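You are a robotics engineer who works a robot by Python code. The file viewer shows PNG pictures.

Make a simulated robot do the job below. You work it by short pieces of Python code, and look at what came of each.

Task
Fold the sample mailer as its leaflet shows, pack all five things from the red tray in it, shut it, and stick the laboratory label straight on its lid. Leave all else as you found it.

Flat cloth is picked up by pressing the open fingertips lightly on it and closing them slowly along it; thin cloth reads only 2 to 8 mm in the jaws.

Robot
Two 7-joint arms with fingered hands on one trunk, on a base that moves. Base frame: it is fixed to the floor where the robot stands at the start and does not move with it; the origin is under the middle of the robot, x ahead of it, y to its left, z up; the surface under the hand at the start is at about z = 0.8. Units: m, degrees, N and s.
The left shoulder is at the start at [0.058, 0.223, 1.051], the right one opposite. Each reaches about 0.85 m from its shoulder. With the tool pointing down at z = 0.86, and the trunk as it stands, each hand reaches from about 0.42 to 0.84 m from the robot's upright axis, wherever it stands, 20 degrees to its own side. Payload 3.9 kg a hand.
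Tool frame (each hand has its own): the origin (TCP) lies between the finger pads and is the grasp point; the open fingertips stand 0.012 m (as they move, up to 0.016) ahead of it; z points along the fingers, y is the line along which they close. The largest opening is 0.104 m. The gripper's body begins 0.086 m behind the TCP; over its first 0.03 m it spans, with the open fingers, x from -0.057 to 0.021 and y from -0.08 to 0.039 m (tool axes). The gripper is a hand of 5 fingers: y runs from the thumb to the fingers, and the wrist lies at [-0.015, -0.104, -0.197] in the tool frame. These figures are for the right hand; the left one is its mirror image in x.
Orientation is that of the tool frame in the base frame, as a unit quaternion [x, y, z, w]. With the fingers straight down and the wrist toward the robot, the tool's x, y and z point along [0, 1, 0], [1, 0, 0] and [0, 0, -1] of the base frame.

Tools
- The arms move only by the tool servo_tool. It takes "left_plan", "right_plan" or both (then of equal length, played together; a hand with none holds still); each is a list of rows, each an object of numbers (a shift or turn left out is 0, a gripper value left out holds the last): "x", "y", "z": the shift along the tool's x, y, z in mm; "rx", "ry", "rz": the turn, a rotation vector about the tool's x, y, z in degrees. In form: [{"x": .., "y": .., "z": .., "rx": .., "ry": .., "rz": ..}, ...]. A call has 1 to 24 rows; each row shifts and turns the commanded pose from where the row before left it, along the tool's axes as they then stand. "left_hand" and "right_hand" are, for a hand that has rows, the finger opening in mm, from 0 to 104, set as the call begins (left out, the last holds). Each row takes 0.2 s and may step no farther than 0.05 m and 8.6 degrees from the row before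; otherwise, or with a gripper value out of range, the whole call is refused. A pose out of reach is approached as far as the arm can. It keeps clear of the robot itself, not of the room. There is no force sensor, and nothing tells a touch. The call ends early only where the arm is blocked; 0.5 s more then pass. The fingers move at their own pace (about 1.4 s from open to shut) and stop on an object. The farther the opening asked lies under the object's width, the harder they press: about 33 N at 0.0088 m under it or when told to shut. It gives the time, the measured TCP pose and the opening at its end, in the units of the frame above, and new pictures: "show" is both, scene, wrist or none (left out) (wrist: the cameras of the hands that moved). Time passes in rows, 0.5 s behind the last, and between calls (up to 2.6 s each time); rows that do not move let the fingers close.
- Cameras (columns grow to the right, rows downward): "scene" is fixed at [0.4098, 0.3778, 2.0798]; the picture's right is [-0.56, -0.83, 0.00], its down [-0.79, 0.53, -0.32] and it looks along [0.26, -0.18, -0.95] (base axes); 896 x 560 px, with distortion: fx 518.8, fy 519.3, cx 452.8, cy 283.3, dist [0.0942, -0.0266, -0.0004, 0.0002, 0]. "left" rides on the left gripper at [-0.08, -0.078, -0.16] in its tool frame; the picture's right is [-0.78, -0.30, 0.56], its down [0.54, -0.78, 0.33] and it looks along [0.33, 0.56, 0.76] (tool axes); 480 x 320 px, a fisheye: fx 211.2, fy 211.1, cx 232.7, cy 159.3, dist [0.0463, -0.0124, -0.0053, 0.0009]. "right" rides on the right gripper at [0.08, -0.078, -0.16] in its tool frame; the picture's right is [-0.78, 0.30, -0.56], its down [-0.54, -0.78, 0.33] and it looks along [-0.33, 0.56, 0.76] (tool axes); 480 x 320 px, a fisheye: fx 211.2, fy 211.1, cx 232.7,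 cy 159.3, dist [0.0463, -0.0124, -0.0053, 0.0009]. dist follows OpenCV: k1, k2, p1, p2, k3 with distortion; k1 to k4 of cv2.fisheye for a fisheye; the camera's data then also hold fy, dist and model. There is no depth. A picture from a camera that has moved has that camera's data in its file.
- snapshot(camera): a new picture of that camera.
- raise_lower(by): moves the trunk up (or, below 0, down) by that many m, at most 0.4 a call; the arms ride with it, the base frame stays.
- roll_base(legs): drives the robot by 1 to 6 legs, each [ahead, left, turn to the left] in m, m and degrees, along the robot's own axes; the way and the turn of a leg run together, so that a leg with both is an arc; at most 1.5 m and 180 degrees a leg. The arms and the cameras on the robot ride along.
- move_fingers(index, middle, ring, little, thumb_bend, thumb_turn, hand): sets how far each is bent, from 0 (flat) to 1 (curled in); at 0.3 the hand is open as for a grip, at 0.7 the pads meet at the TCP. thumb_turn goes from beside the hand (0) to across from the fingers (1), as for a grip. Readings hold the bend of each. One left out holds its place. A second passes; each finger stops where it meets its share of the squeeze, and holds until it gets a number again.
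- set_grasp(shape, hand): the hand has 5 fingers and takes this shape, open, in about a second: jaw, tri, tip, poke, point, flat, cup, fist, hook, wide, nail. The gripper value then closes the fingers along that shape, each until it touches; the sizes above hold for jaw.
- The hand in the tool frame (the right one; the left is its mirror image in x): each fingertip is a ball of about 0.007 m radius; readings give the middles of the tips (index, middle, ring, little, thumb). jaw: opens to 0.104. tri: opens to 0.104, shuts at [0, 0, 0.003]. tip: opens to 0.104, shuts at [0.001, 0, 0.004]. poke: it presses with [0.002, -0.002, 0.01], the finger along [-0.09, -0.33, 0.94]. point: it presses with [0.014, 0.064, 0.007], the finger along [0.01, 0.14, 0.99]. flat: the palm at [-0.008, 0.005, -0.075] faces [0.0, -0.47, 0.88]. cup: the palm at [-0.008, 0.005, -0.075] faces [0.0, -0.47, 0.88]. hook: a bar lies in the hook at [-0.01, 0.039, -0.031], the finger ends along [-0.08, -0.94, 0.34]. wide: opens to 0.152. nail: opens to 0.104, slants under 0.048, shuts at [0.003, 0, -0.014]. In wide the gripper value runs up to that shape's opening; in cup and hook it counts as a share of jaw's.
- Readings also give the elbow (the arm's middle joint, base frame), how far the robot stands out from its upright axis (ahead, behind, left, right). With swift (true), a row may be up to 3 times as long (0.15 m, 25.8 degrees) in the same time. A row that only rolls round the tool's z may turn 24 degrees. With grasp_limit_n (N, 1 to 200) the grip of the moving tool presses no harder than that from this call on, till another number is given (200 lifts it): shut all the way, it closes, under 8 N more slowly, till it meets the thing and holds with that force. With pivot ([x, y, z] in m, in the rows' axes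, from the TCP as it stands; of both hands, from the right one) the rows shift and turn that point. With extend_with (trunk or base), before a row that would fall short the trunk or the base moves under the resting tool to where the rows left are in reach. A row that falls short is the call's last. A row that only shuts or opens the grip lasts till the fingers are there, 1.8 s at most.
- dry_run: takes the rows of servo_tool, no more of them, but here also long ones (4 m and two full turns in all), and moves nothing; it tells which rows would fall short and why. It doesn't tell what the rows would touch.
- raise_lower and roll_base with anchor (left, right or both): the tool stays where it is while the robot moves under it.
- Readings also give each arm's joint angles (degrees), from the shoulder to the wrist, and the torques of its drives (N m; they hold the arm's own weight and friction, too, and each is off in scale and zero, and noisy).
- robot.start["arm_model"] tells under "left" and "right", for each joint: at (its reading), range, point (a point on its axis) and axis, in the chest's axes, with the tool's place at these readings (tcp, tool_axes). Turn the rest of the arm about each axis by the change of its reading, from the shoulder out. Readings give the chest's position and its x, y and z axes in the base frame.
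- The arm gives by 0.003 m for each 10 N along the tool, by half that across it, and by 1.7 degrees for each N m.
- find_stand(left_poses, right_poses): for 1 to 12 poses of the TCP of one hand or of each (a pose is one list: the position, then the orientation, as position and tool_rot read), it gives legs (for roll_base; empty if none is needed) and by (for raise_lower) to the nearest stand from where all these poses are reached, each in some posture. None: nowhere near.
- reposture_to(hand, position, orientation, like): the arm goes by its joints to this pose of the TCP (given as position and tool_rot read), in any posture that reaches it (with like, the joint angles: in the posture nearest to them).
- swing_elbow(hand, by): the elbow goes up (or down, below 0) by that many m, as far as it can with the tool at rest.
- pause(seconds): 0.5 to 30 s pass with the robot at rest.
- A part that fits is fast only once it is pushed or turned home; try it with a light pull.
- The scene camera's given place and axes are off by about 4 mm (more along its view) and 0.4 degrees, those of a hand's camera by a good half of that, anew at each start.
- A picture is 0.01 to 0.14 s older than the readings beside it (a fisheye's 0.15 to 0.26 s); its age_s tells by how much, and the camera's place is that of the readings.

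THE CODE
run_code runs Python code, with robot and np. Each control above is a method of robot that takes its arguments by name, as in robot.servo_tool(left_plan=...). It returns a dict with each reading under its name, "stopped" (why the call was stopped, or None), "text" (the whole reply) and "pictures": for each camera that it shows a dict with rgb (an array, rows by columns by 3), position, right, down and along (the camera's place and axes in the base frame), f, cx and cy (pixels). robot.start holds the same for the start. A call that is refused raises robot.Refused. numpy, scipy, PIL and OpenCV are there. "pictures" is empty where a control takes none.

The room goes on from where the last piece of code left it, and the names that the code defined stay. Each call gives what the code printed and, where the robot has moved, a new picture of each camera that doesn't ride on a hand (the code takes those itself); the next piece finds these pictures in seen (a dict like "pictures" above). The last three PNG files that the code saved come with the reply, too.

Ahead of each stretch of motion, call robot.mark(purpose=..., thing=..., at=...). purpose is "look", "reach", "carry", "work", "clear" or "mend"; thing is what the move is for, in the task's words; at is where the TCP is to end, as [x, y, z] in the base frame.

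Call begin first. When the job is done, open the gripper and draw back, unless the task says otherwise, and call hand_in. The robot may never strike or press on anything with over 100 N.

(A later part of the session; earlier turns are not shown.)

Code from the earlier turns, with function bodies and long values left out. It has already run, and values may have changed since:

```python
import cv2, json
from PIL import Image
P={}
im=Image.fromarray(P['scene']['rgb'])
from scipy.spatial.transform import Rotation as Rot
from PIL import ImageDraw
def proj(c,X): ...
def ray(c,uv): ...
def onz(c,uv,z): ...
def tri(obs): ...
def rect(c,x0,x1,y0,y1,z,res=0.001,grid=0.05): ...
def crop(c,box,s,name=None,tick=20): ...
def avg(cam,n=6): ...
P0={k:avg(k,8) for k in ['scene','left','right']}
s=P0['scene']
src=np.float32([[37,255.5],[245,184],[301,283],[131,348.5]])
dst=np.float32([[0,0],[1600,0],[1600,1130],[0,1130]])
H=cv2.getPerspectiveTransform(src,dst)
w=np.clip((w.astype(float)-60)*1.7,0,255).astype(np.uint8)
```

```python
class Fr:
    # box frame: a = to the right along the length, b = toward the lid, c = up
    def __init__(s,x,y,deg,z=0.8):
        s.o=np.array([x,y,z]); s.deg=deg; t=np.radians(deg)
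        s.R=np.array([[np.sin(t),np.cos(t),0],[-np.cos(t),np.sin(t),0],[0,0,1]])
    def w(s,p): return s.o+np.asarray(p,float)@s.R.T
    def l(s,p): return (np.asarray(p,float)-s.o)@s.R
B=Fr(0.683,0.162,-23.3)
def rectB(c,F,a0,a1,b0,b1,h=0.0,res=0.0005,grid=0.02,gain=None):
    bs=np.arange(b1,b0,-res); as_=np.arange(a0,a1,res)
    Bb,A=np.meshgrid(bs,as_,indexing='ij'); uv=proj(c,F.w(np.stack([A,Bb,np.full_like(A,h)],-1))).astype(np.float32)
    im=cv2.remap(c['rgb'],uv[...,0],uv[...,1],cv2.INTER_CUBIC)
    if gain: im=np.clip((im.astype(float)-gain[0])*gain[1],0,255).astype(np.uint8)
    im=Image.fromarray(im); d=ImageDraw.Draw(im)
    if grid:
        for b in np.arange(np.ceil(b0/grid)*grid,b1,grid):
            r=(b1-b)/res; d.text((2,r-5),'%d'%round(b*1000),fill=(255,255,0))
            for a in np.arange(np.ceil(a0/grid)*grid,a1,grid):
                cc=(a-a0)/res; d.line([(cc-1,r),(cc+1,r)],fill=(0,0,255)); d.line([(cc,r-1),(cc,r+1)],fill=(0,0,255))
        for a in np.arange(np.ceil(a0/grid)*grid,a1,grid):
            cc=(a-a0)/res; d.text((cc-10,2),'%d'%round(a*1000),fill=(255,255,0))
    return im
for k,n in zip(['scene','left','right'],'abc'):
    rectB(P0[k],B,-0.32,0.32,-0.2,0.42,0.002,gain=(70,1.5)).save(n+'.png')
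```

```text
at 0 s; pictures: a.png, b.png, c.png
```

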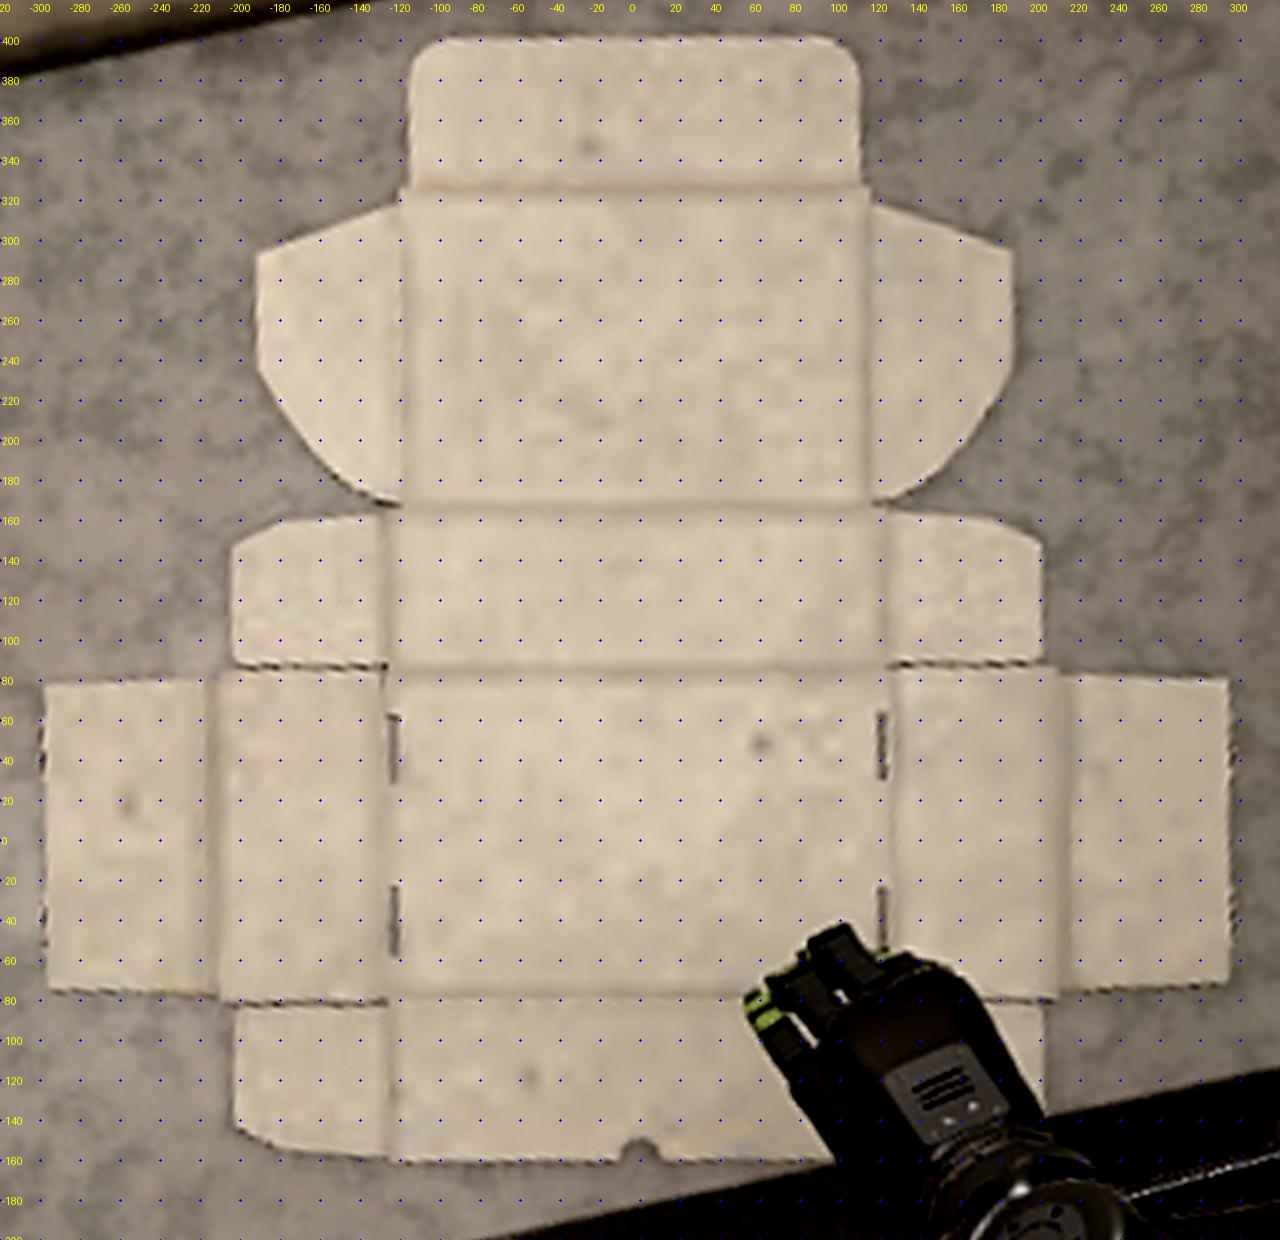

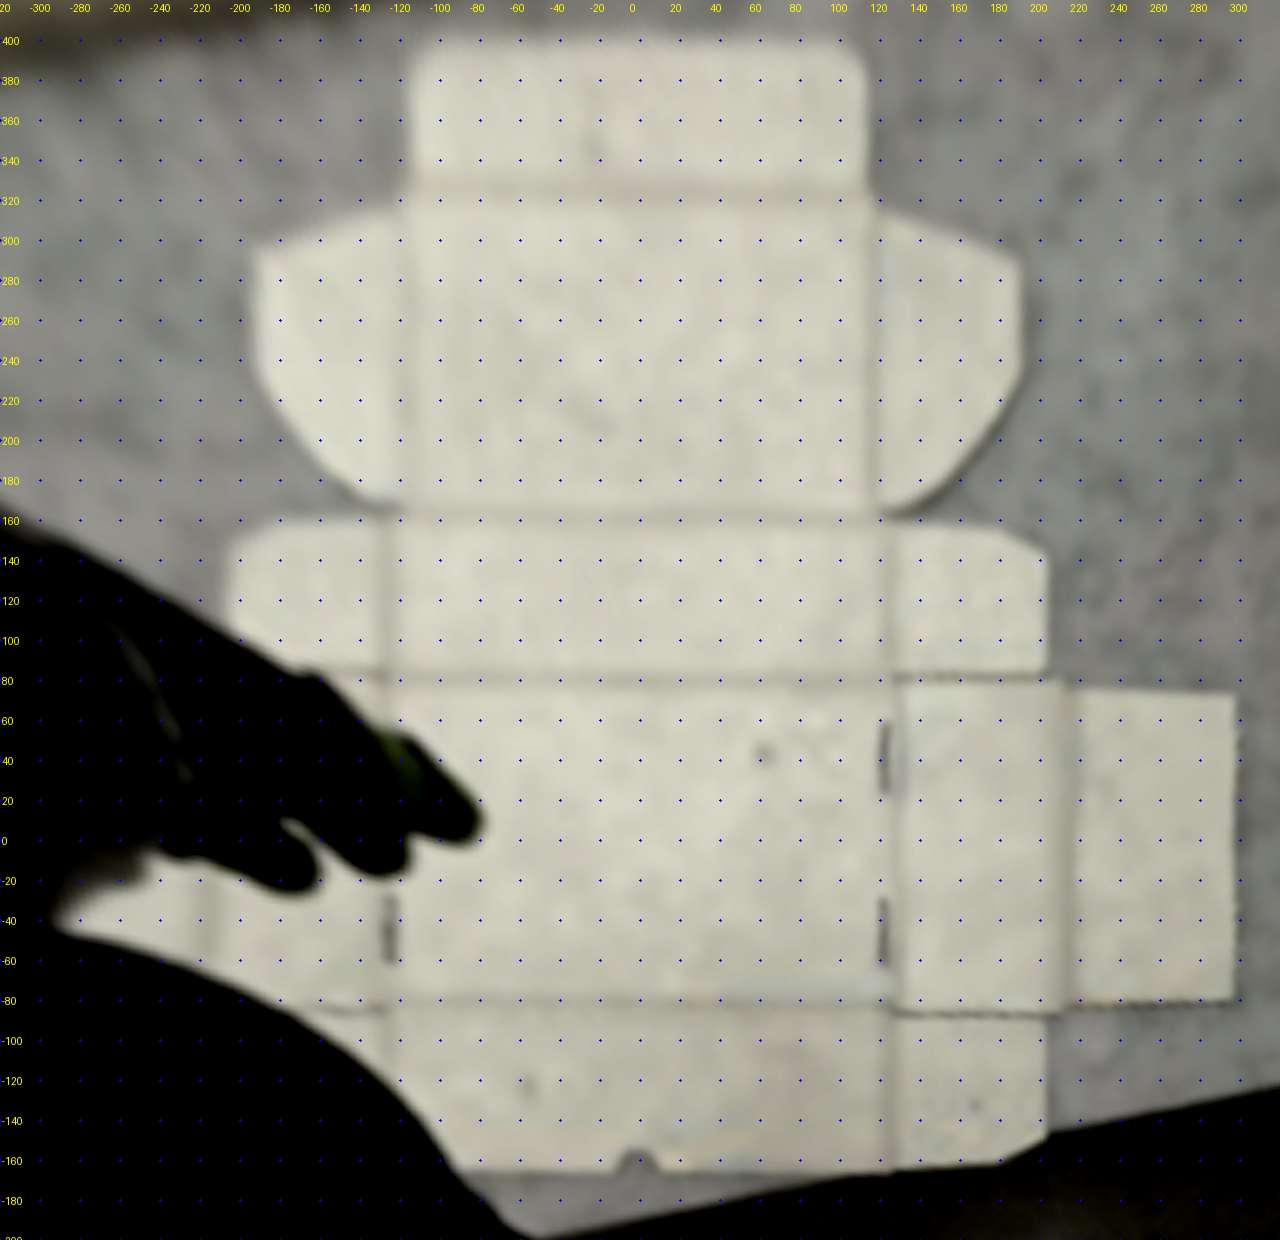

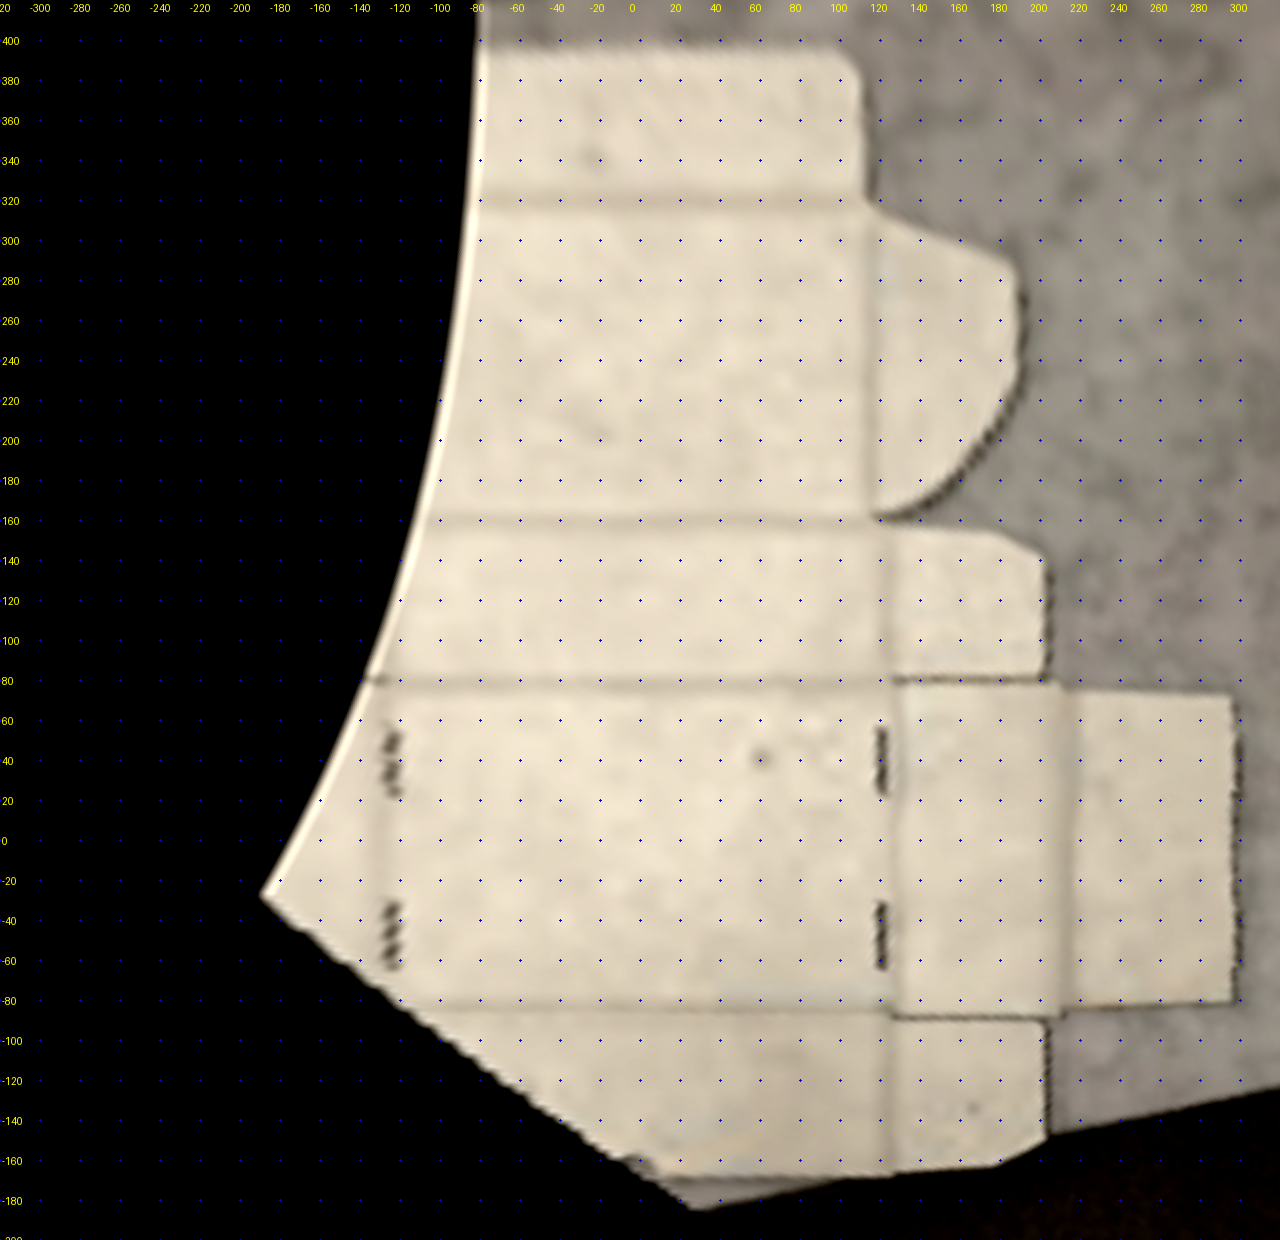

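```python
B=Fr(0.6825,0.1625,-23.3)
def ori(F,yaw=0,pitch=0,roll=0):
    # tool down, tool y along +b ; pitch>0 tips tool z toward tool y ; roll about tool y ; yaw ccw about up
    R0=np.array([[-1,0,0],[0,1,0],[0,0,-1.]]).T
    R=Rot.from_euler('z',yaw,degrees=True).as_matrix()@R0@Rot.from_euler('y',roll,degrees=True).as_matrix()@Rot.from_euler('x',-pitch,degrees=True).as_matrix()
    return F.R@R
def q(R): return Rot.from_matrix(R).as_quat()
print(ori(Fr(0,0,0),0,20))
s=P0['scene']
for z in (0.2,0.3): print(z,onz(s,[[620,417],[560,440],[532,490],[690,480],[670,440]],z)[:,:2])
print('table',onz(s,[[165,524],[123,352],[618,92],[720,293]],0.8))
def pose(F,p,*a): return list(F.w(np.array(p)/1000))+list(q(ori(F,*a)))
Rp=[pose(B,*x) for x in [((0,-170,15),0,25),((0,-60,70),0,0),((300,0,15),90,25),((125,0,170),90,0),((120,0,20),90,0),((200,130,15),90,25),((120,81,100),90,25),((0,100,300),30,45)]]
Lp=[pose(B,*x) for x in [((-40,40,15),-60,0),((-300,0,15),-90,25),((-125,0,170),-90,0),((-120,0,20),-90,0),((-200,130,15),-90,25),((-120,81,100),-90,25)]]
r=robot.find_stand(left_poses=Lp,right_poses=Rp); print(r)
```

```text
[[ 0.      0.9397  0.342 ]
 [ 1.      0.      0.    ]
 [ 0.      0.342  -0.9397]]
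0.2 [[ 0.2038 -0.1832]
 [ 0.2579  0.0363]
 [ 0.186   0.2112]
 [-0.0735 -0.2423]
 [ 0.0547 -0.2738]]
0.3 [[ 0.2147 -0.1534]
 [ 0.2659  0.0545]
 [ 0.1979  0.2201]
 [-0.0478 -0.2093]
 [ 0.0736 -0.2392]]
table [[ 0.6595  0.9659  0.8   ]
 [ 1.0675  0.8952  0.8   ]
 [ 0.9833 -0.5882  0.8   ]
 [ 0.3668 -0.4088  0.8   ]]
{'stopped': None, 'text': 'legs: None\nby: None', 'legs': None, 'by': None, 'pictures': {}}
at 0 s; pictures: scene
```

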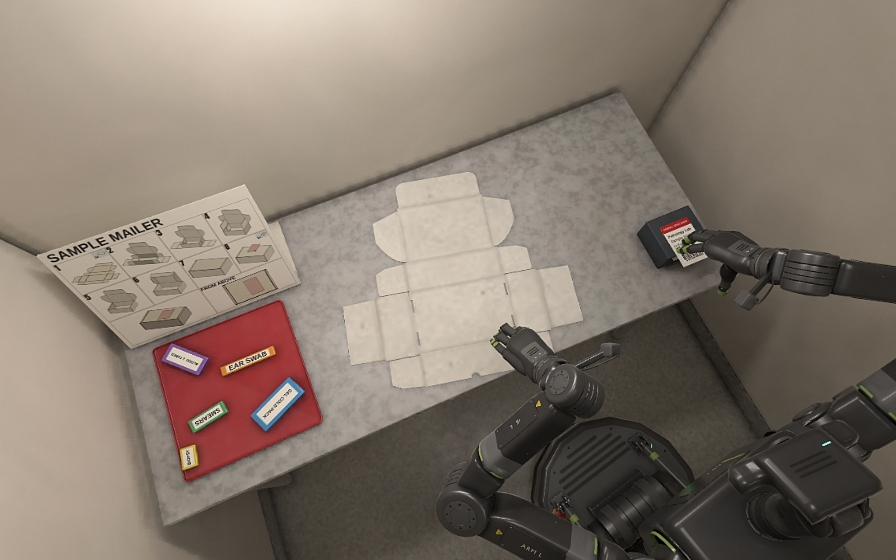

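```python
from scipy.optimize import least_squares
AM=robot.start['arm_model']
def rodr(a,t):
    K=np.array([[0,-a[2],a[1]],[a[2],0,-a[0]],[-a[1],a[0],0]]); return np.eye(3)+np.sin(t)*K+(1-np.cos(t))*K@K
AMn={h:dict(at=np.array(AM[h]['at']),rg=np.array(AM[h]['range']),pt=np.array(AM[h]['point']),ax=np.array([np.array(a)/np.linalg.norm(a) for a in AM[h]['axis']]),tcp=np.array(AM[h]['tcp']),R=np.array(AM[h]['tool_axes']).T) for h in AM}
def fk(h,qq):
    m=AMn[h]; R=np.eye(3); t=np.zeros(3); pts=[];axs=[]
    for i in range(7):
        pts.append(R@m['pt'][i]+t); axs.append(R@m['ax'][i])
        Ri=rodr(m['ax'][i],np.radians(qq[i]-m['at'][i])); t=t+R@(m['pt'][i]-Ri@m['pt'][i]); R=R@Ri
    return R@m['tcp']+t,R@m['R'],np.array(pts),np.array(axs)
def ik(h,p,R,chest,q0,it=60):
    cp,cR=chest; p=cR.T@(np.array(p)-cp); R=cR.T@R; qq=np.array(q0,float); m=AMn[h]
    for k in range(it):
        P_,R_,pts,axs=fk(h,qq); e=np.r_[p-P_,0.3*Rot.from_matrix(R@R_.T).as_rotvec()]
        if np.linalg.norm(e)<2e-4: break
        J=np.r_[np.cross(axs,P_-pts).T,0.3*axs.T]
        for rep in range(2):
            dq=np.degrees(J.T@np.linalg.solve(J@J.T+1e-4*np.eye(6),e))
            bad=((qq+dq<m['rg'][:,0]+1)&(dq<0))|((qq+dq>m['rg'][:,1]-1)&(dq>0))
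            at=bad&((qq<m['rg'][:,0]+1.5)|(qq>m['rg'][:,1]-1.5))
            if not at.any(): break
            J[:,at]=0
        dq*=min(1,20/max(1e-9,abs(dq).max())); qq=np.clip(qq+dq,m['rg'][:,0]+1,m['rg'][:,1]-1)
    return qq,np.linalg.norm(e),cp+cR@pts[3],cp+cR@pts[5]
def chest_at(x,y,hd,dz=0):
    Rz=Rot.from_euler('z',hd,degrees=True).as_matrix()
    return np.array([x,y,0])+Rz@np.array([0.0182,-0.0037,1.0575+dz]),Rz@np.array(robot.start['chest axes']).T
print(fk('left',AMn['left']['at'])[2]); print(fk('left',[0,0,0,0,0,0,0])[:3]); print(fk('right',[0,0,0,0,0,0,0])[:3])
RP=[((0,-170,15),0,25),((0,-170,15),40,25),((0,-60,70),0,0),((300,0,15),90,25),((300,0,15),60,25),((125,0,170),90,0),((120,0,20),90,0),((200,130,15),90,25),((200,130,15),60,25),((120,81,100),90,25),((0,100,300),30,45)]
seeds=[[30,60,0,90,60,-40,30],[3,124,30,124,101,-61,53],[45,30,0,80,0,0,0],[40,70,40,70,90,-60,-30]]
for D in (0.45,0.5,0.57):
  for dz in (0,0.1,0.2):
    st=B.w([0,-D,0]); ch=chest_at(st[0],st[1],B.deg,dz); out=[]
    for x in RP:
        best=min((ik('right',B.w(np.array(x[0])/1000),ori(B,*x[1:]),ch,sd) for sd in seeds),key=lambda r:r[1])
        out.append(round(best[1]*1000))
    print(D,dz,out)
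```

```text
[[0.0385 0.1542 0.0004]
 [0.0386 0.2237 0.0003]
 [0.1195 0.2789 0.0084]
 [0.3155 0.3951 0.0412]
 [0.3316 0.3228 0.1066]
 [0.3278 0.1585 0.2302]
 [0.3678 0.1585 0.1924]]
(array([ 0.0043,  0.2084, -0.8502]), array([[ 0.0001,  0.7994, -0.6009],
       [ 1.    , -0.0003, -0.0003],
       [-0.0004, -0.6009, -0.7994]]), array([[ 0.0385,  0.1542,  0.0004],
       [ 0.0384,  0.2237,  0.0003],
       [ 0.0386,  0.2237, -0.098 ],
       [ 0.0589,  0.2236, -0.3273],
       [ 0.0391,  0.2235, -0.4241],
       [ 0.0394,  0.2235, -0.6297],
       [ 0.0394,  0.2234, -0.6848]]))
(array([ 0.0043, -0.2079, -0.8498]), array([[-0.    ,  0.7995, -0.6007],
       [ 1.    , -0.0003, -0.0004],
       [-0.0005, -0.6007, -0.7994]]), array([[ 0.0385, -0.1529,  0.0005],
       [ 0.0385, -0.2224,  0.0006],
       [ 0.0386, -0.2225, -0.0977],
       [ 0.059 , -0.2226, -0.327 ],
       [ 0.0391, -0.2226, -0.4238],
       [ 0.0394, -0.2227, -0.6294],
       [ 0.0395, -0.2228, -0.6844]]))
0.45 0 [0, 66, 0, 0, 0, 0, 0, 0, 0, 0, 0]
0.45 0.1 [0, 0, 0, 0, 0, 0, 0, 0, 0, 0, 0]
0.45 0.2 [0, 0, 0, 0, 0, 0, 0, 4, 0, 0, 0]
0.5 0 [0, 34, 0, 0, 0, 0, 0, 0, 0, 0, 0]
0.5 0.1 [0, 0, 0, 0, 0, 0, 0, 11, 0, 0, 0]
0.5 0.2 [0, 0, 0, 0, 0, 0, 0, 44, 0, 0, 0]
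0.57 0 [0, 0, 0, 0, 0, 0, 0, 50, 0, 0, 0]
0.57 0.1 [0, 0, 0, 0, 0, 0, 0, 69, 0, 0, 0]
0.57 0.2 [0, 0, 0, 27, 0, 0, 0, 88, 27, 23, 0]
at 0 s; pictures: none, as the robot has not moved
```

```python
S={'r':robot.start}; CMD={}
def meas(h,r=None):
    r=r or S['r']; return np.array(r[h+'_position']),Rot.from_quat(r[h+'_tool_rot']).as_matrix()
def sync(*hs):
    for h in hs or ('left','right'): CMD[h]=meas(h)
def chest(): r=S['r']; return np.array(r['chest position']),np.array(r['chest axes']).T
def tips(h,F=None):
    p,R=meas(h); T=p+np.array(S['r'][h+'_fingertips'])@R.T
    return (F or B).l(T)*1000
def upd(r):
    if 'left_position' in r: S['r']=r
    if r['stopped']: print('STOPPED',r['stopped'])
    return r
def status(*hs):
    r=S['r']; print('t',r['clock'],'base',r['robot x, y, heading'],'chest',r['chest position'])
    for h in hs or ('left','right'):
        p,R=meas(h); e=(p-CMD[h][0])*1000 if h in CMD else 0
        print(h,'tcp',(B.l(p)*1000).round(1),'err',np.round(B.R.T@e,1),'rot',np.degrees(Rot.from_matrix(CMD[h][1].T@R).as_rotvec()).round(1),'open',r[h+'_opening'],r[h+'_shape'],'\n   q',r[h+'_joint angles'],'tau',r[h+'_joint torques'],'elb',(B.l(r[h+'_elbow'])*1000).round())
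def leg_to(x,y,hd):
    x0,y0,h0=S['r']['robot x, y, heading']; th=np.radians(hd-h0); c,s=np.cos(np.radians(h0)),np.sin(np.radians(h0))
    d=np.array([c*(x-x0)+s*(y-y0),-s*(x-x0)+c*(y-y0)])
    V=np.eye(2) if abs(th)<1e-6 else np.array([[np.sin(th),-(1-np.cos(th))],[1-np.cos(th),np.sin(th)]])/th
    v=np.linalg.solve(V,d); return [float(v[0]),float(v[1]),float(hd-h0)]
st=B.w([0,-0.5,0])
robot.mark(purpose='reach',thing='sample mailer',at=list(B.w([-0.06,0.03,0.01])))
upd(robot.raise_lower(by=0.1))
print(S['r']['text'])
lg=leg_to(st[0],st[1],B.deg); print(st,lg)
upd(robot.roll_base(legs=[lg])); sync(); print(S['r']['text'])
```

```text
clock: 1.9
left_position: [0.4888, 0.1424, 1.1282]
left_tool_rot: [0.706, 0.708, -0.001, 0.002]
left_opening: 0.1036
left_shape: jaw
left_bend: [0.3, 0.3, 0.3, 0.3, 0.3, 0.97]
left_fingertips: [[-0.0058, 0.0582, 0.0028], [0.0111, 0.0587, 0.0042], [0.0282, 0.0597, 0.0001], [0.0426, 0.0576, -0.0186], [-0.0005, -0.0593, 0.0017]]
left_joint angles: [84.1, 30.3, -45.0, 108.7, 55.7, -114.9, 54.9]
left_joint torques: [14.63, -1.19, 5.59, 1.31, -0.46, 0.24, 0.14]
left_elbow: [0.3139, 0.3783, 1.1281]
right_position: [0.4268, -0.2685, 1.1389]
right_tool_rot: [0.708, 0.707, 0.0, 0.002]
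right_opening: 0.1037
right_shape: jaw
right_bend: [0.3, 0.3, 0.3, 0.3, 0.3, 0.97]
right_fingertips: [[0.0056, 0.058, 0.0028], [-0.0113, 0.0595, 0.0044], [-0.0278, 0.058, -0.0008], [-0.0428, 0.0569, -0.0186], [0.0003, -0.0589, 0.0019]]
right_joint angles: [-7.3, 130.9, 27.2, 119.9, 102.4, -54.3, 51.6]
right_joint torques: [9.86, 6.3, 6.59, -4.43, -0.5, 0.34, 0.18]
right_elbow: [0.0806, -0.4659, 1.3719]
trunk travel left (down, up): [-0.275, 0.116]
robot x, y, heading: [0.0016, 0.0028, -0.0]
stands out: [0.564, 0.381, 0.452, 0.546]
chest position: [-0.0135, -0.0005, 1.1595]
chest axes: [[0.9987, 0.0, -0.0517], [0.0, 1.0, 0.0006], [0.0517, -0.0006, 0.9987]]
[0.2233 0.3603 0.8   ] [0.14592815423057146, 0.39760647101218455, -23.3]
clock: 5.0
left_position: [0.7251, 0.3007, 1.1306]
left_tool_rot: [0.834, 0.552, -0.002, 0.0]
left_opening: 0.1036
left_shape: jaw
left_bend: [0.3, 0.3, 0.3, 0.3, 0.3, 0.97]
left_fingertips: [[-0.0058, 0.0582, 0.0028], [0.0111, 0.0587, 0.0042], [0.0282, 0.0597, 0.0001], [0.0426, 0.0576, -0.0186], [-0.0005, -0.0593, 0.0017]]
left_joint angles: [84.2, 30.3, -45.0, 108.7, 55.9, -115.0, 54.9]
left_joint torques: [14.06, -0.39, 5.5, 1.7, -0.51, 0.34, 0.14]
left_elbow: [0.6579, 0.5838, 1.1302]
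right_position: [0.5099, -0.0534, 1.1389]
right_tool_rot: [0.834, 0.551, -0.001, 0.002]
right_opening: 0.1037
right_shape: jaw
right_bend: [0.3, 0.3, 0.3, 0.3, 0.3, 0.97]
right_fingertips: [[0.0056, 0.058, 0.0028], [-0.0113, 0.0595, 0.0044], [-0.0278, 0.058, -0.0008], [-0.0428, 0.0569, -0.0186], [0.0003, -0.0589, 0.0019]]
right_joint angles: [-7.2, 130.9, 27.2, 120.0, 102.4, -54.3, 51.7]
right_joint torques: [9.53, 7.13, 6.44, -4.41, -0.48, 0.37, 0.15]
right_elbow: [0.1157, -0.0999, 1.3728]
trunk travel left (down, up): [-0.275, 0.117]
robot x, y, heading: [0.2237, 0.3622, -23.0]
stands out: [0.563, 0.381, 0.453, 0.545]
chest position: [0.209, 0.3664, 1.1606]
chest axes: [[0.9187, -0.3916, -0.0514], [0.3921, 0.9199, 0.0001], [0.0473, -0.0202, 0.9987]]
at 5 s; pictures: scene
```

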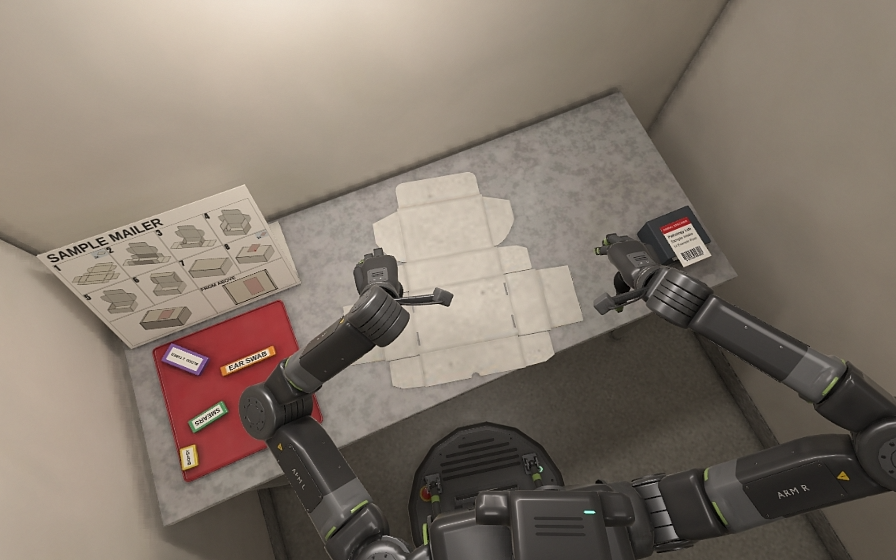

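```python
robot.mark(purpose='reach',thing='front wall of the sample mailer',at=list(B.w([0.06,-0.155,0.015])))
upd(robot.set_grasp(shape='nail',hand='right'))
print(S['r']['right_fingertips'],S['r']['right_opening'],S['r']['right_bend'])
P1={k:avg(k,4) for k in ['scene','left','right']}
crop(P1['left'],(0,0,480,320),3,'a.png'); crop(P1['right'],(0,0,480,320),3,'b.png'); crop(P1['scene'],(580,190,740,330),7,'c.png')
status()
```

```text
[[0.0005, 0.0584, 0.0029], [-0.0087, -0.004, -0.0421], [-0.0251, -0.0084, -0.0507], [-0.0358, -0.01, -0.055], [0.0003, -0.0589, 0.0019]] 0.1033 [0.31, 0.9, 0.92, 0.92, 0.3, 0.97]
t 5.9 base [0.2237, 0.3622, -23.0] chest [0.2086, 0.3659, 1.1606]
left tcp [-143.9  -15.4  329.1] err [-0.1  0.2 -1.5] rot [-0.1  0.1 -0. ] open 0.1036 jaw 
   q [84.2, 30.3, -45.0, 108.7, 55.9, -115.0, 54.9] tau [14.36, -1.02, 5.44, 1.61, -0.52, 0.33, 0.16] elb [-377. -189.  330.]
right tcp [267.1 -74.  339.3] err [ 0.5 -0.9  0.4] rot [-0.1  0.1  0. ] open 0.1033 nail 
   q [-7.2, 130.9, 27.2, 120.0, 102.4, -54.3, 51.7] tau [9.46, 6.64, 6.78, -4.67, -0.42, 0.35, 0.12] elb [ 465. -417.  573.]
at 6 s; pictures: scene, a.png, b.png, c.png
```

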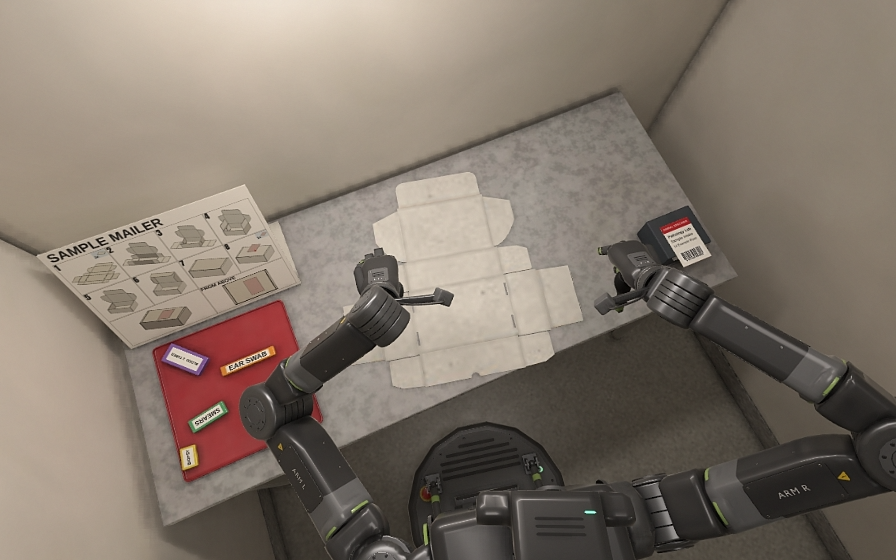

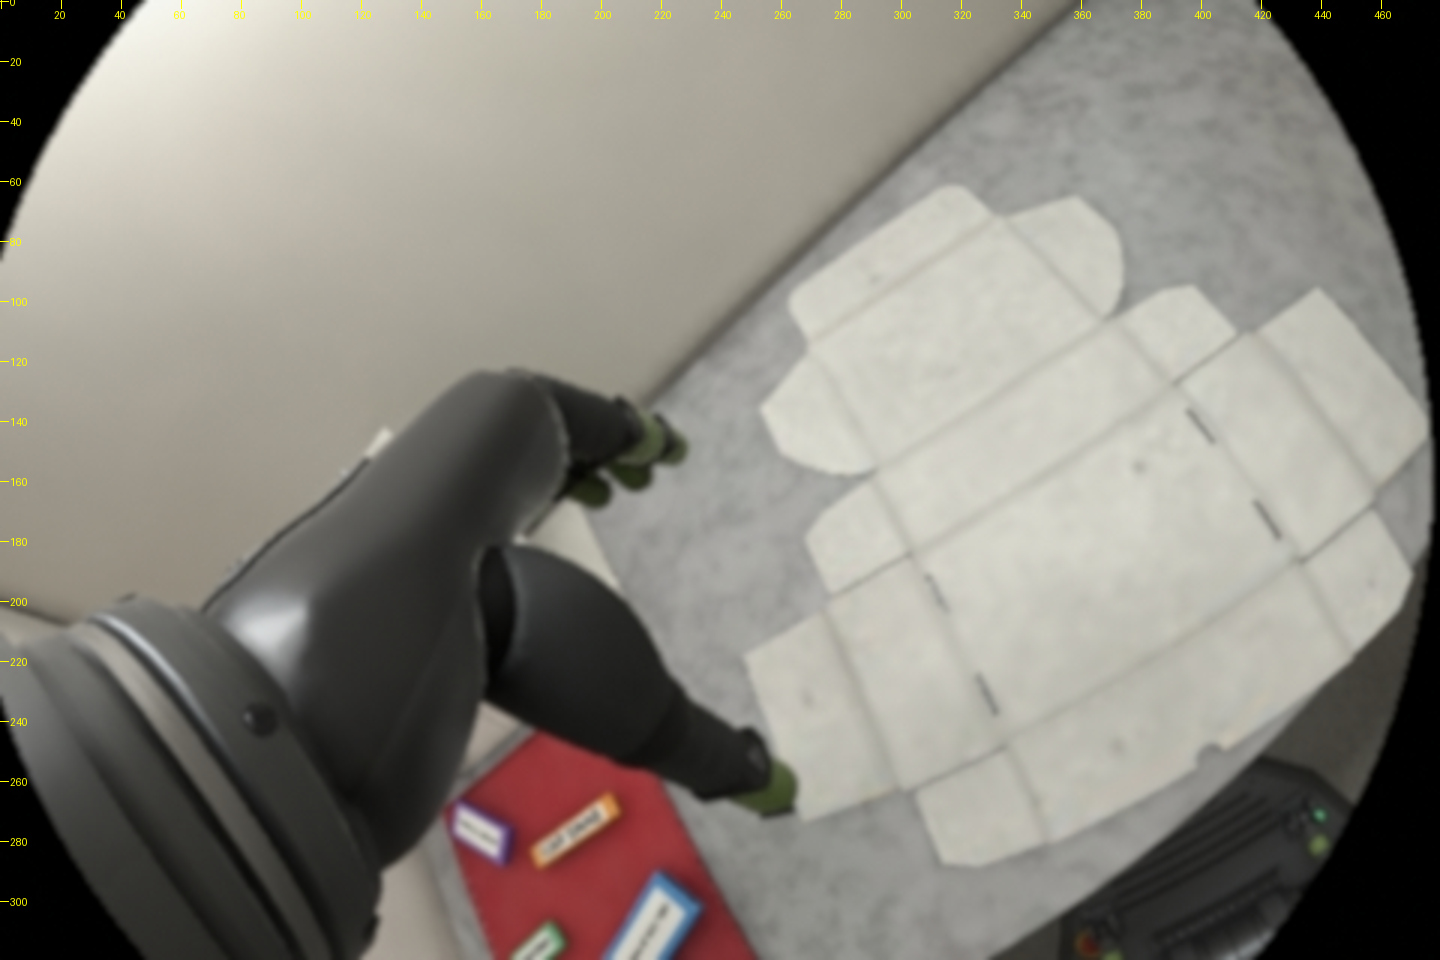

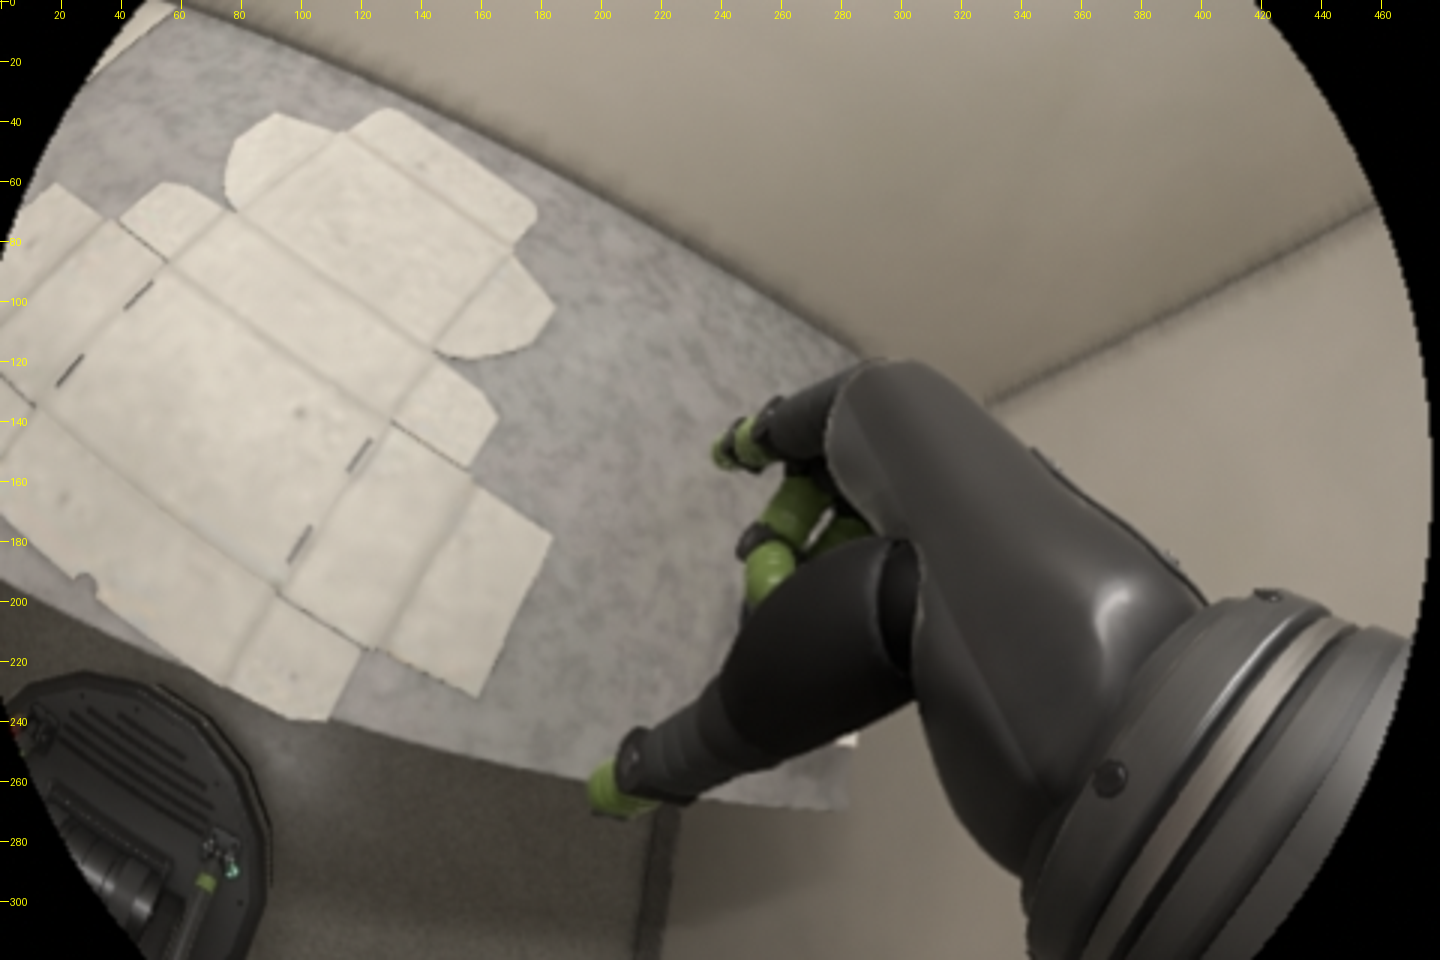

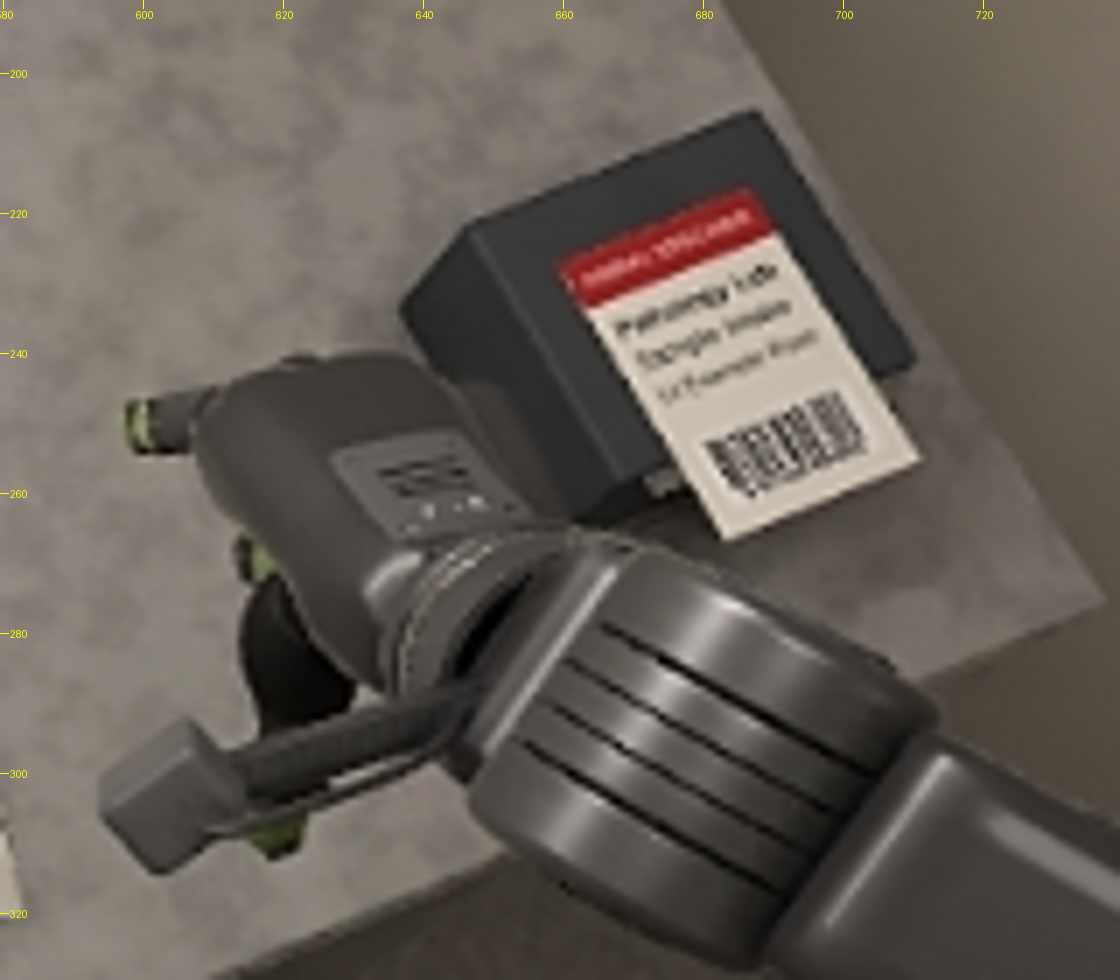

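```python
from scipy.ndimage import map_coordinates, gaussian_filter1d
def Tm(R=np.eye(3),t=(0,0,0)):
    T=np.eye(4);T[:3,:3]=R;T[:3,3]=t;return T
def Rx(d): return Rot.from_euler('x',d,degrees=True).as_matrix()
def Rz(d): return Rot.from_euler('z',d,degrees=True).as_matrix()
def hinge(x,y,dirdeg,ang): return Tm(Rz(dirdeg),(x,y,0))@Tm(Rx(ang))   # child y points outward
DIM=dict(A=128,W=81,H=82,E=125,EL=78,SH=82,ST=6,IH=81,LD=160,WG=116,WL=74,TL=76,TW=113,SW=83,IW=79,IW2=76.5)
def panels(an={},D=DIM):
    g=lambda k:an.get(k,0); o={}
    def add(n,T,poly): P_=np.array([[x,y,0,1] for x,y in poly],float); o[n]=(P_@T.T)[:,:3]
    A,W,H,E=D['A'],D['W'],D['H'],D['E']
    add('base',np.eye(4),[(-A,-W),(A,-W),(A,W),(-A,W)])
    for n,y,dd,HH in (('F',-W,180,H),('K',W,0,H-1)):
        T=hinge(0,y,dd,g(n)); add(n,T,[(-E,0),(-E,HH),(E,HH),(E,0)])
        for sg in (1,-1):
            nm=n+('R' if sg*(1 if n=='K' else -1)>0 else 'L')
            Te=T@hinge(sg*E,0,-90*sg,g(nm)); add(nm,Te,[(-sg*u,v) for u,v in [(4,0),(4,D['EL']),(64,D['EL']),(77,55),(81,0)]])
        if n=='K':
            TL=T@hinge(0,HH,0,g('lid')); add('lid',TL,[(-118,0),(-118,D['LD']),(118,D['LD']),(118,0)])
            for sg,nm in ((1,'WR'),(-1,'WL')):
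                add(nm,TL@hinge(sg*D['WG'],0,-90*sg,g(nm)),[(-sg*u,v) for u,v in [(1,0),(6,22),(22,42),(45,60),(70,D['WL']),(128,D['WL']),(153,0)]])
            w=D['TW'];l=D['TL']; add('T',TL@hinge(0,D['LD'],0,g('T')),[(-w,0),(-w,l-18),(-w+5,l-5),(-w+18,l),(w-18,l),(w-5,l-5),(w,l-18),(w,0)])
    for sg,nm in ((1,'R'),(-1,'L')):
        T=hinge(sg*A,0,-90*sg,g('S'+nm)); w=D['SW']; add('S'+nm,T,[(-w,0),(-w,D['SH']),(w,D['SH']),(w,0)])
        T=T@hinge(0,D['SH'],0,g('I'+nm)/2)@hinge(0,D['ST'],0,g('I'+nm)/2)
        add('I'+nm,T,[(-D['IW'],0),(-D['IW2'],D['IH']),(D['IW2'],D['IH']),(D['IW'],0)])
    return o
def overlay(c,F,an,box=None,s=3,name=None,extra=None,only=None):
    box=box or (0,0,c['rgb'].shape[1],c['rgb'].shape[0]); im=crop(c,box,s); d=ImageDraw.Draw(im)
    f=lambda X:[tuple(x) for x in (proj(c,X)-box[:2]+.5)*s]
    for n,Pn in panels(an).items():
        if only and n not in only: continue
        for i in range(len(Pn)):
            L=np.linspace(Pn[i],Pn[(i+1)%len(Pn)],8)+[0,0,1.5]; d.line(f(F.w(L/1000)),fill=(255,0,0),width=1)
    if extra is not None:
        for x,y in f(np.array(extra)): d.ellipse([x-3,y-3,x+3,y+3],outline=(0,255,255))
    if name: im.save(name)
    return im
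CAL={k:np.zeros(6) for k in ('scene','left','right')}
def cal(c,k,v=None):
    v=CAL[k] if v is None else v; M=np.array([c['right'],c['down'],c['along']]).T; u,_,vt=np.linalg.svd(M); M=u@vt
    M2=M@Rot.from_rotvec(np.radians(v[3:])).as_matrix(); o=dict(c); o['position']=c['position']+M@v[:3]/1000
    o['right'],o['down'],o['along']=M2.T; return o
EDG=[('F',1,2,.05,.42),('F',1,2,.58,.7),('FL',1,2,.1,.9),('FR',1,2,.1,.9),('KL',1,2,.1,.9),('KR',1,2,.1,.9),('T',3,4,.05,.95),('T',0,1,.2,.9),('T',6,7,.1,.8),('WL',4,5,.15,.85),('WR',4,5,.15,.85)]+[(n,i,j,a,b) for n in ('IL','IR') for i,j,a,b in [(0,1,.1,.9),(2,3,.1,.9),(1,2,.4,.6)]]
views=[('scene',P0['scene']),('scene',P1['scene']),('left',P0['left']),('left',P1['left']),('right',P0['right']),('right',P1['right'])]
obs=[]; Pn=panels()
for vi,(k,c) in enumerate(views):
    G=c['rgb'].astype(float).mean(2)
    for ei,(n,i,j,t0,t1) in enumerate(EDG):
        p0,p1=Pn[n][i],Pn[n][j]; nn=np.cross(p1-p0,[0,0,1]); nn/=np.linalg.norm(nn)
        if nn@(p0-Pn[n].mean(0))<0: nn=-nn
        for t in np.linspace(t0,t1,6):
            ss=np.arange(-14,14.01,.25); X=B.w((p0+(p1-p0)*t+ss[:,None]*nn+[0,0,2])/1000); uv=proj(c,X)
            if uv.min()<3 or uv[:,0].max()>G.shape[1]-3 or uv[:,1].max()>G.shape[0]-3: continue
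            g=map_coordinates(G,uv[:,::-1].T,order=3); hi,lo=g[:12].mean(),g[-12:].mean()
            if hi<150 or lo<95 or hi-lo<20 or g[:12].std()>5: continue
            dg=-gaussian_filter1d(g,3,order=1); m=dg.argmax()
            if 10<m<len(ss)-10: obs.append((vi,ei,uv[m]))
print(len(obs),np.bincount([o[0] for o in obs]))
dk=['H','EL','IH','TL','TW','WL','IW','IW2']; ak=['F','FL','FR','KL','KR','T','WL','WR','IL','IR']
def unpack(x):
    F=Fr(B.o[0]+x[0]/1000,B.o[1]+x[1]/1000,B.deg+x[2],0.8+x[3]/1000); D=dict(DIM); D.update({k:DIM[k]+v for k,v in zip(dk,x[4:12])})
    return F,D,dict(zip(ak,x[12:22])),{k:x[22+6*i:28+6*i] for i,k in enumerate(CAL)},x[40:].reshape(-1,6)
def res(x):
    F,D,an,cl,pv=unpack(x); Pn=panels(an,D); out=[]
    cs=[cal(c,k,cl[k]+pv[i]) for i,(k,c) in enumerate(views)]
    for vi,c in enumerate(cs):
        o=[t for t in obs if t[0]==vi]; d=ray(c,np.array([t[2] for t in o]))
        E0=F.w(np.array([Pn[EDG[t[1]][0]][EDG[t[1]][1]] for t in o])/1000); E1=F.w(np.array([Pn[EDG[t[1]][0]][EDG[t[1]][2]] for t in o])/1000)
        n=np.cross(E0-c['position'],E1-c['position']); n/=np.linalg.norm(n,axis=1,keepdims=True); out+=list((n*d).sum(1)*c['f']/0.7)
    out+=list(x[4:12]/3)+list(x[12:22]/5)
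    for k in cl: out+=list(cl[k]/(np.array([4,4,7,.4,.4,.4]) if k=='scene' else np.array([2.3]*3+[.23]*3)))
    for (k,c),v in zip(views,pv): out+=list(v/(np.array([.7]*3+[.1]*3)*(0.01 if k=='scene' else 1)))
    return np.array(out)
sol=least_squares(res,np.zeros(40+36),loss='soft_l1'); F,D,an,cl,pv=unpack(sol.x)
sd=np.sqrt(np.diag(np.linalg.inv(sol.jac.T@sol.jac)))
print(F.o,F.deg,sd[:4]); print({k:round(D[k],1) for k in dk}); print({k:round(v,1) for k,v in an.items()},sd[12:22]); print(cl); print(np.std(sol.fun[:len(obs)])*.7)
```

```text
450 [86 72 72 91 50 79]
[0.681  0.1628 0.8031] -23.352607776084923 [1.89   2.0333 0.1612 2.914 ]
{'H': np.float64(82.6), 'EL': np.float64(78.1), 'IH': np.float64(80.9), 'TL': np.float64(76.0), 'TW': np.float64(113.1), 'WL': np.float64(73.5), 'IW': np.float64(78.8), 'IW2': np.float64(76.2)}
{'F': np.float64(0.2), 'FL': np.float64(-0.7), 'FR': np.float64(-0.6), 'KL': np.float64(0.3), 'KR': np.float64(-0.5), 'T': np.float64(1.1), 'WL': np.float64(0.6), 'WR': np.float64(-0.5), 'IL': np.float64(0.5), 'IR': np.float64(-0.4)} [1.7776 2.5063 1.3658 1.3641 1.1739 1.6457 1.3977 1.2965 1.9345 1.0588]
{'scene': array([ 0.6015,  0.7776, -7.826 , -0.1444,  0.095 ,  0.3266]), 'left': array([-0.443 , -0.3749,  0.3374, -0.0581,  0.1659, -0.1444]), 'right': array([ 0.4484,  0.6526,  0.8345, -0.0013,  0.1035,  0.0588])}
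0.1589512329014108
at 6 s; pictures: none, as the robot has not moved
```

```python
CAL.update(cl); B=Fr(0.681,0.1628,-23.35,0.801)
from scipy.interpolate import PchipInterpolator
def par(p,R,F=None):
    # pose -> (a,b,c mm,yaw,pitch,roll)
    F=F or B; R0=np.diag([-1.,1,-1]); M=F.R.T@R@R0.T   # = Rz(yaw) Ry(roll) Rx(pitch)
    e=Rot.from_matrix(M).as_euler('ZYX',degrees=True); return np.r_[F.l(p)*1000,e[0],e[2],e[1]]
def unpar(v,F=None):
    F=F or B; v=np.array(v,float); return F.w(v[:3]/1000),ori(F,*v[3:6])
assert np.allclose(par(*unpar([1,2,3,40,20,10])),[1,2,3,40,20,10])
def cur(h,F=None): return par(*CMD[h],F)
def spline(h,wps,F=None,lin=False):
    # wps: [(rows, (a,b,c,yaw,pitch,roll)),...] from the commanded pose
    V=[cur(h,F)];T=[0]
    for n,v in wps: V.append(np.array(list(v)+[0]*(6-len(v)),float)); T.append(T[-1]+n)
    V=np.array(V); t=np.arange(1,T[-1]+1)
    if V[1,3]-V[0,3]>180: V[0,3]+=360
    if V[1,3]-V[0,3]<-180: V[0,3]-=360
    X=np.array([np.interp(t,T,V[:,k]) for k in range(6)]).T if lin or len(T)==2 else PchipInterpolator(T,V)(t)
    return [unpar(x,F) for x in X]
def rows(h,poses,start=None):
    p,R=start or CMD[h]; out=[]
    for p2,R2 in poses:
        d=R.T@(p2-p)*1000; r=np.degrees(Rot.from_matrix(R.T@R2).as_rotvec())
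        out.append(dict(zip(['x','y','z','rx','ry','rz'],[round(float(v),3) for v in np.r_[d,r]]))); p,R=p2,R2
    return out
def lim(rs): return max(np.linalg.norm([r['x'],r['y'],r['z']]) for r in rs).round(1),max(np.linalg.norm([r['rx'],r['ry'],r['rz']]) for r in rs).round(1)
def dry(L=None,R=None):
    for h,ps in (('left',L),('right',R)):
        if ps:
            rs=rows(h,ps); print(h,len(rs),lim(rs))
            if len(ps)>24:
                idx=np.unique(np.linspace(0,len(ps)-1,24).round().astype(int)); rs=rows(h,[ps[i] for i in idx])
            print('  ',robot.dry_run(**{h+'_plan':rs})['text'])
PIC={}
def go(L=None,R=None,lh=None,rh=None,quiet=False,**kw):
    n=max(len(L or []),len(R or [])); pl={}
    for h,ps in (('left',L),('right',R)):
        if ps:
            pl[h]=list(ps)+[ps[-1]]*(n-len(ps)); a,b=lim(rows(h,pl[h])); assert a<=50 and b<=8.6,(h,a,b)
    for i in range(0,n,24):
        a={h+'_plan':rows(h,pl[h][i:i+24]) for h in pl}
        if i==0:
            if lh is not None: a['left_hand']=lh
            if rh is not None: a['right_hand']=rh
        r=upd(robot.servo_tool(**a,**kw))
        for h in pl: CMD[h]=pl[h][i:i+24][-1]
        if r['stopped']: print(r['text']); break
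    if not quiet: status(*pl)
    return r
def snap(*ks,n=2):
    for k in ks or ('scene','left','right'): PIC[k]=cal(avg(k,n),k)
def mark(purpose,thing,v,F=None): robot.mark(purpose=purpose,thing=thing,at=[round(float(x),3) for x in (F or B).w(np.array(v[:3])/1000)])
sync(); print(cur('left'),cur('right'))
L=spline('left',[(8,(-80,10,110,-55,0,0)),(4,(-55,20,25,-70,0,0))])
R=spline('right',[(8,(110,-140,120,0,15,0)),(4,(50,-160,35,0,20,0))])
dry(L,R)
```

```text
[-144.1643  -13.9844  328.1       0.3489   -0.0632   -0.0955] [266.7965 -72.2753 338.3      0.253    0.1913  -0.1264]
left 12 (np.float64(32.2), np.float64(8.8))
   every row is in reach
left fingertips at the last pose, as now bent (base frame): [[0.712, 0.148, 0.825], [0.729, 0.146, 0.824], [0.746, 0.144, 0.828], [0.761, 0.146, 0.847], [0.725, 0.264, 0.826]]
right 12 (np.float64(39.4), np.float64(2.2))
   right hand would fall short: row 5, 6, 7, 8, 9, 10, 11, 12 (row 5: joint 4 at its end (1 is at the shoulder); short by 0.028 m and 2.0 degrees; another posture of the arm reaches the last pose; with extend_with the robot looks for a place from which the rows are in reach)
right fingertips at the last pose, as now bent (base frame): [[0.564, 0.159, 0.854], [0.493, 0.18, 0.875], [0.481, 0.168, 0.881], [0.473, 0.159, 0.886], [0.463, 0.202, 0.815]]
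at 6 s; pictures: scene
```

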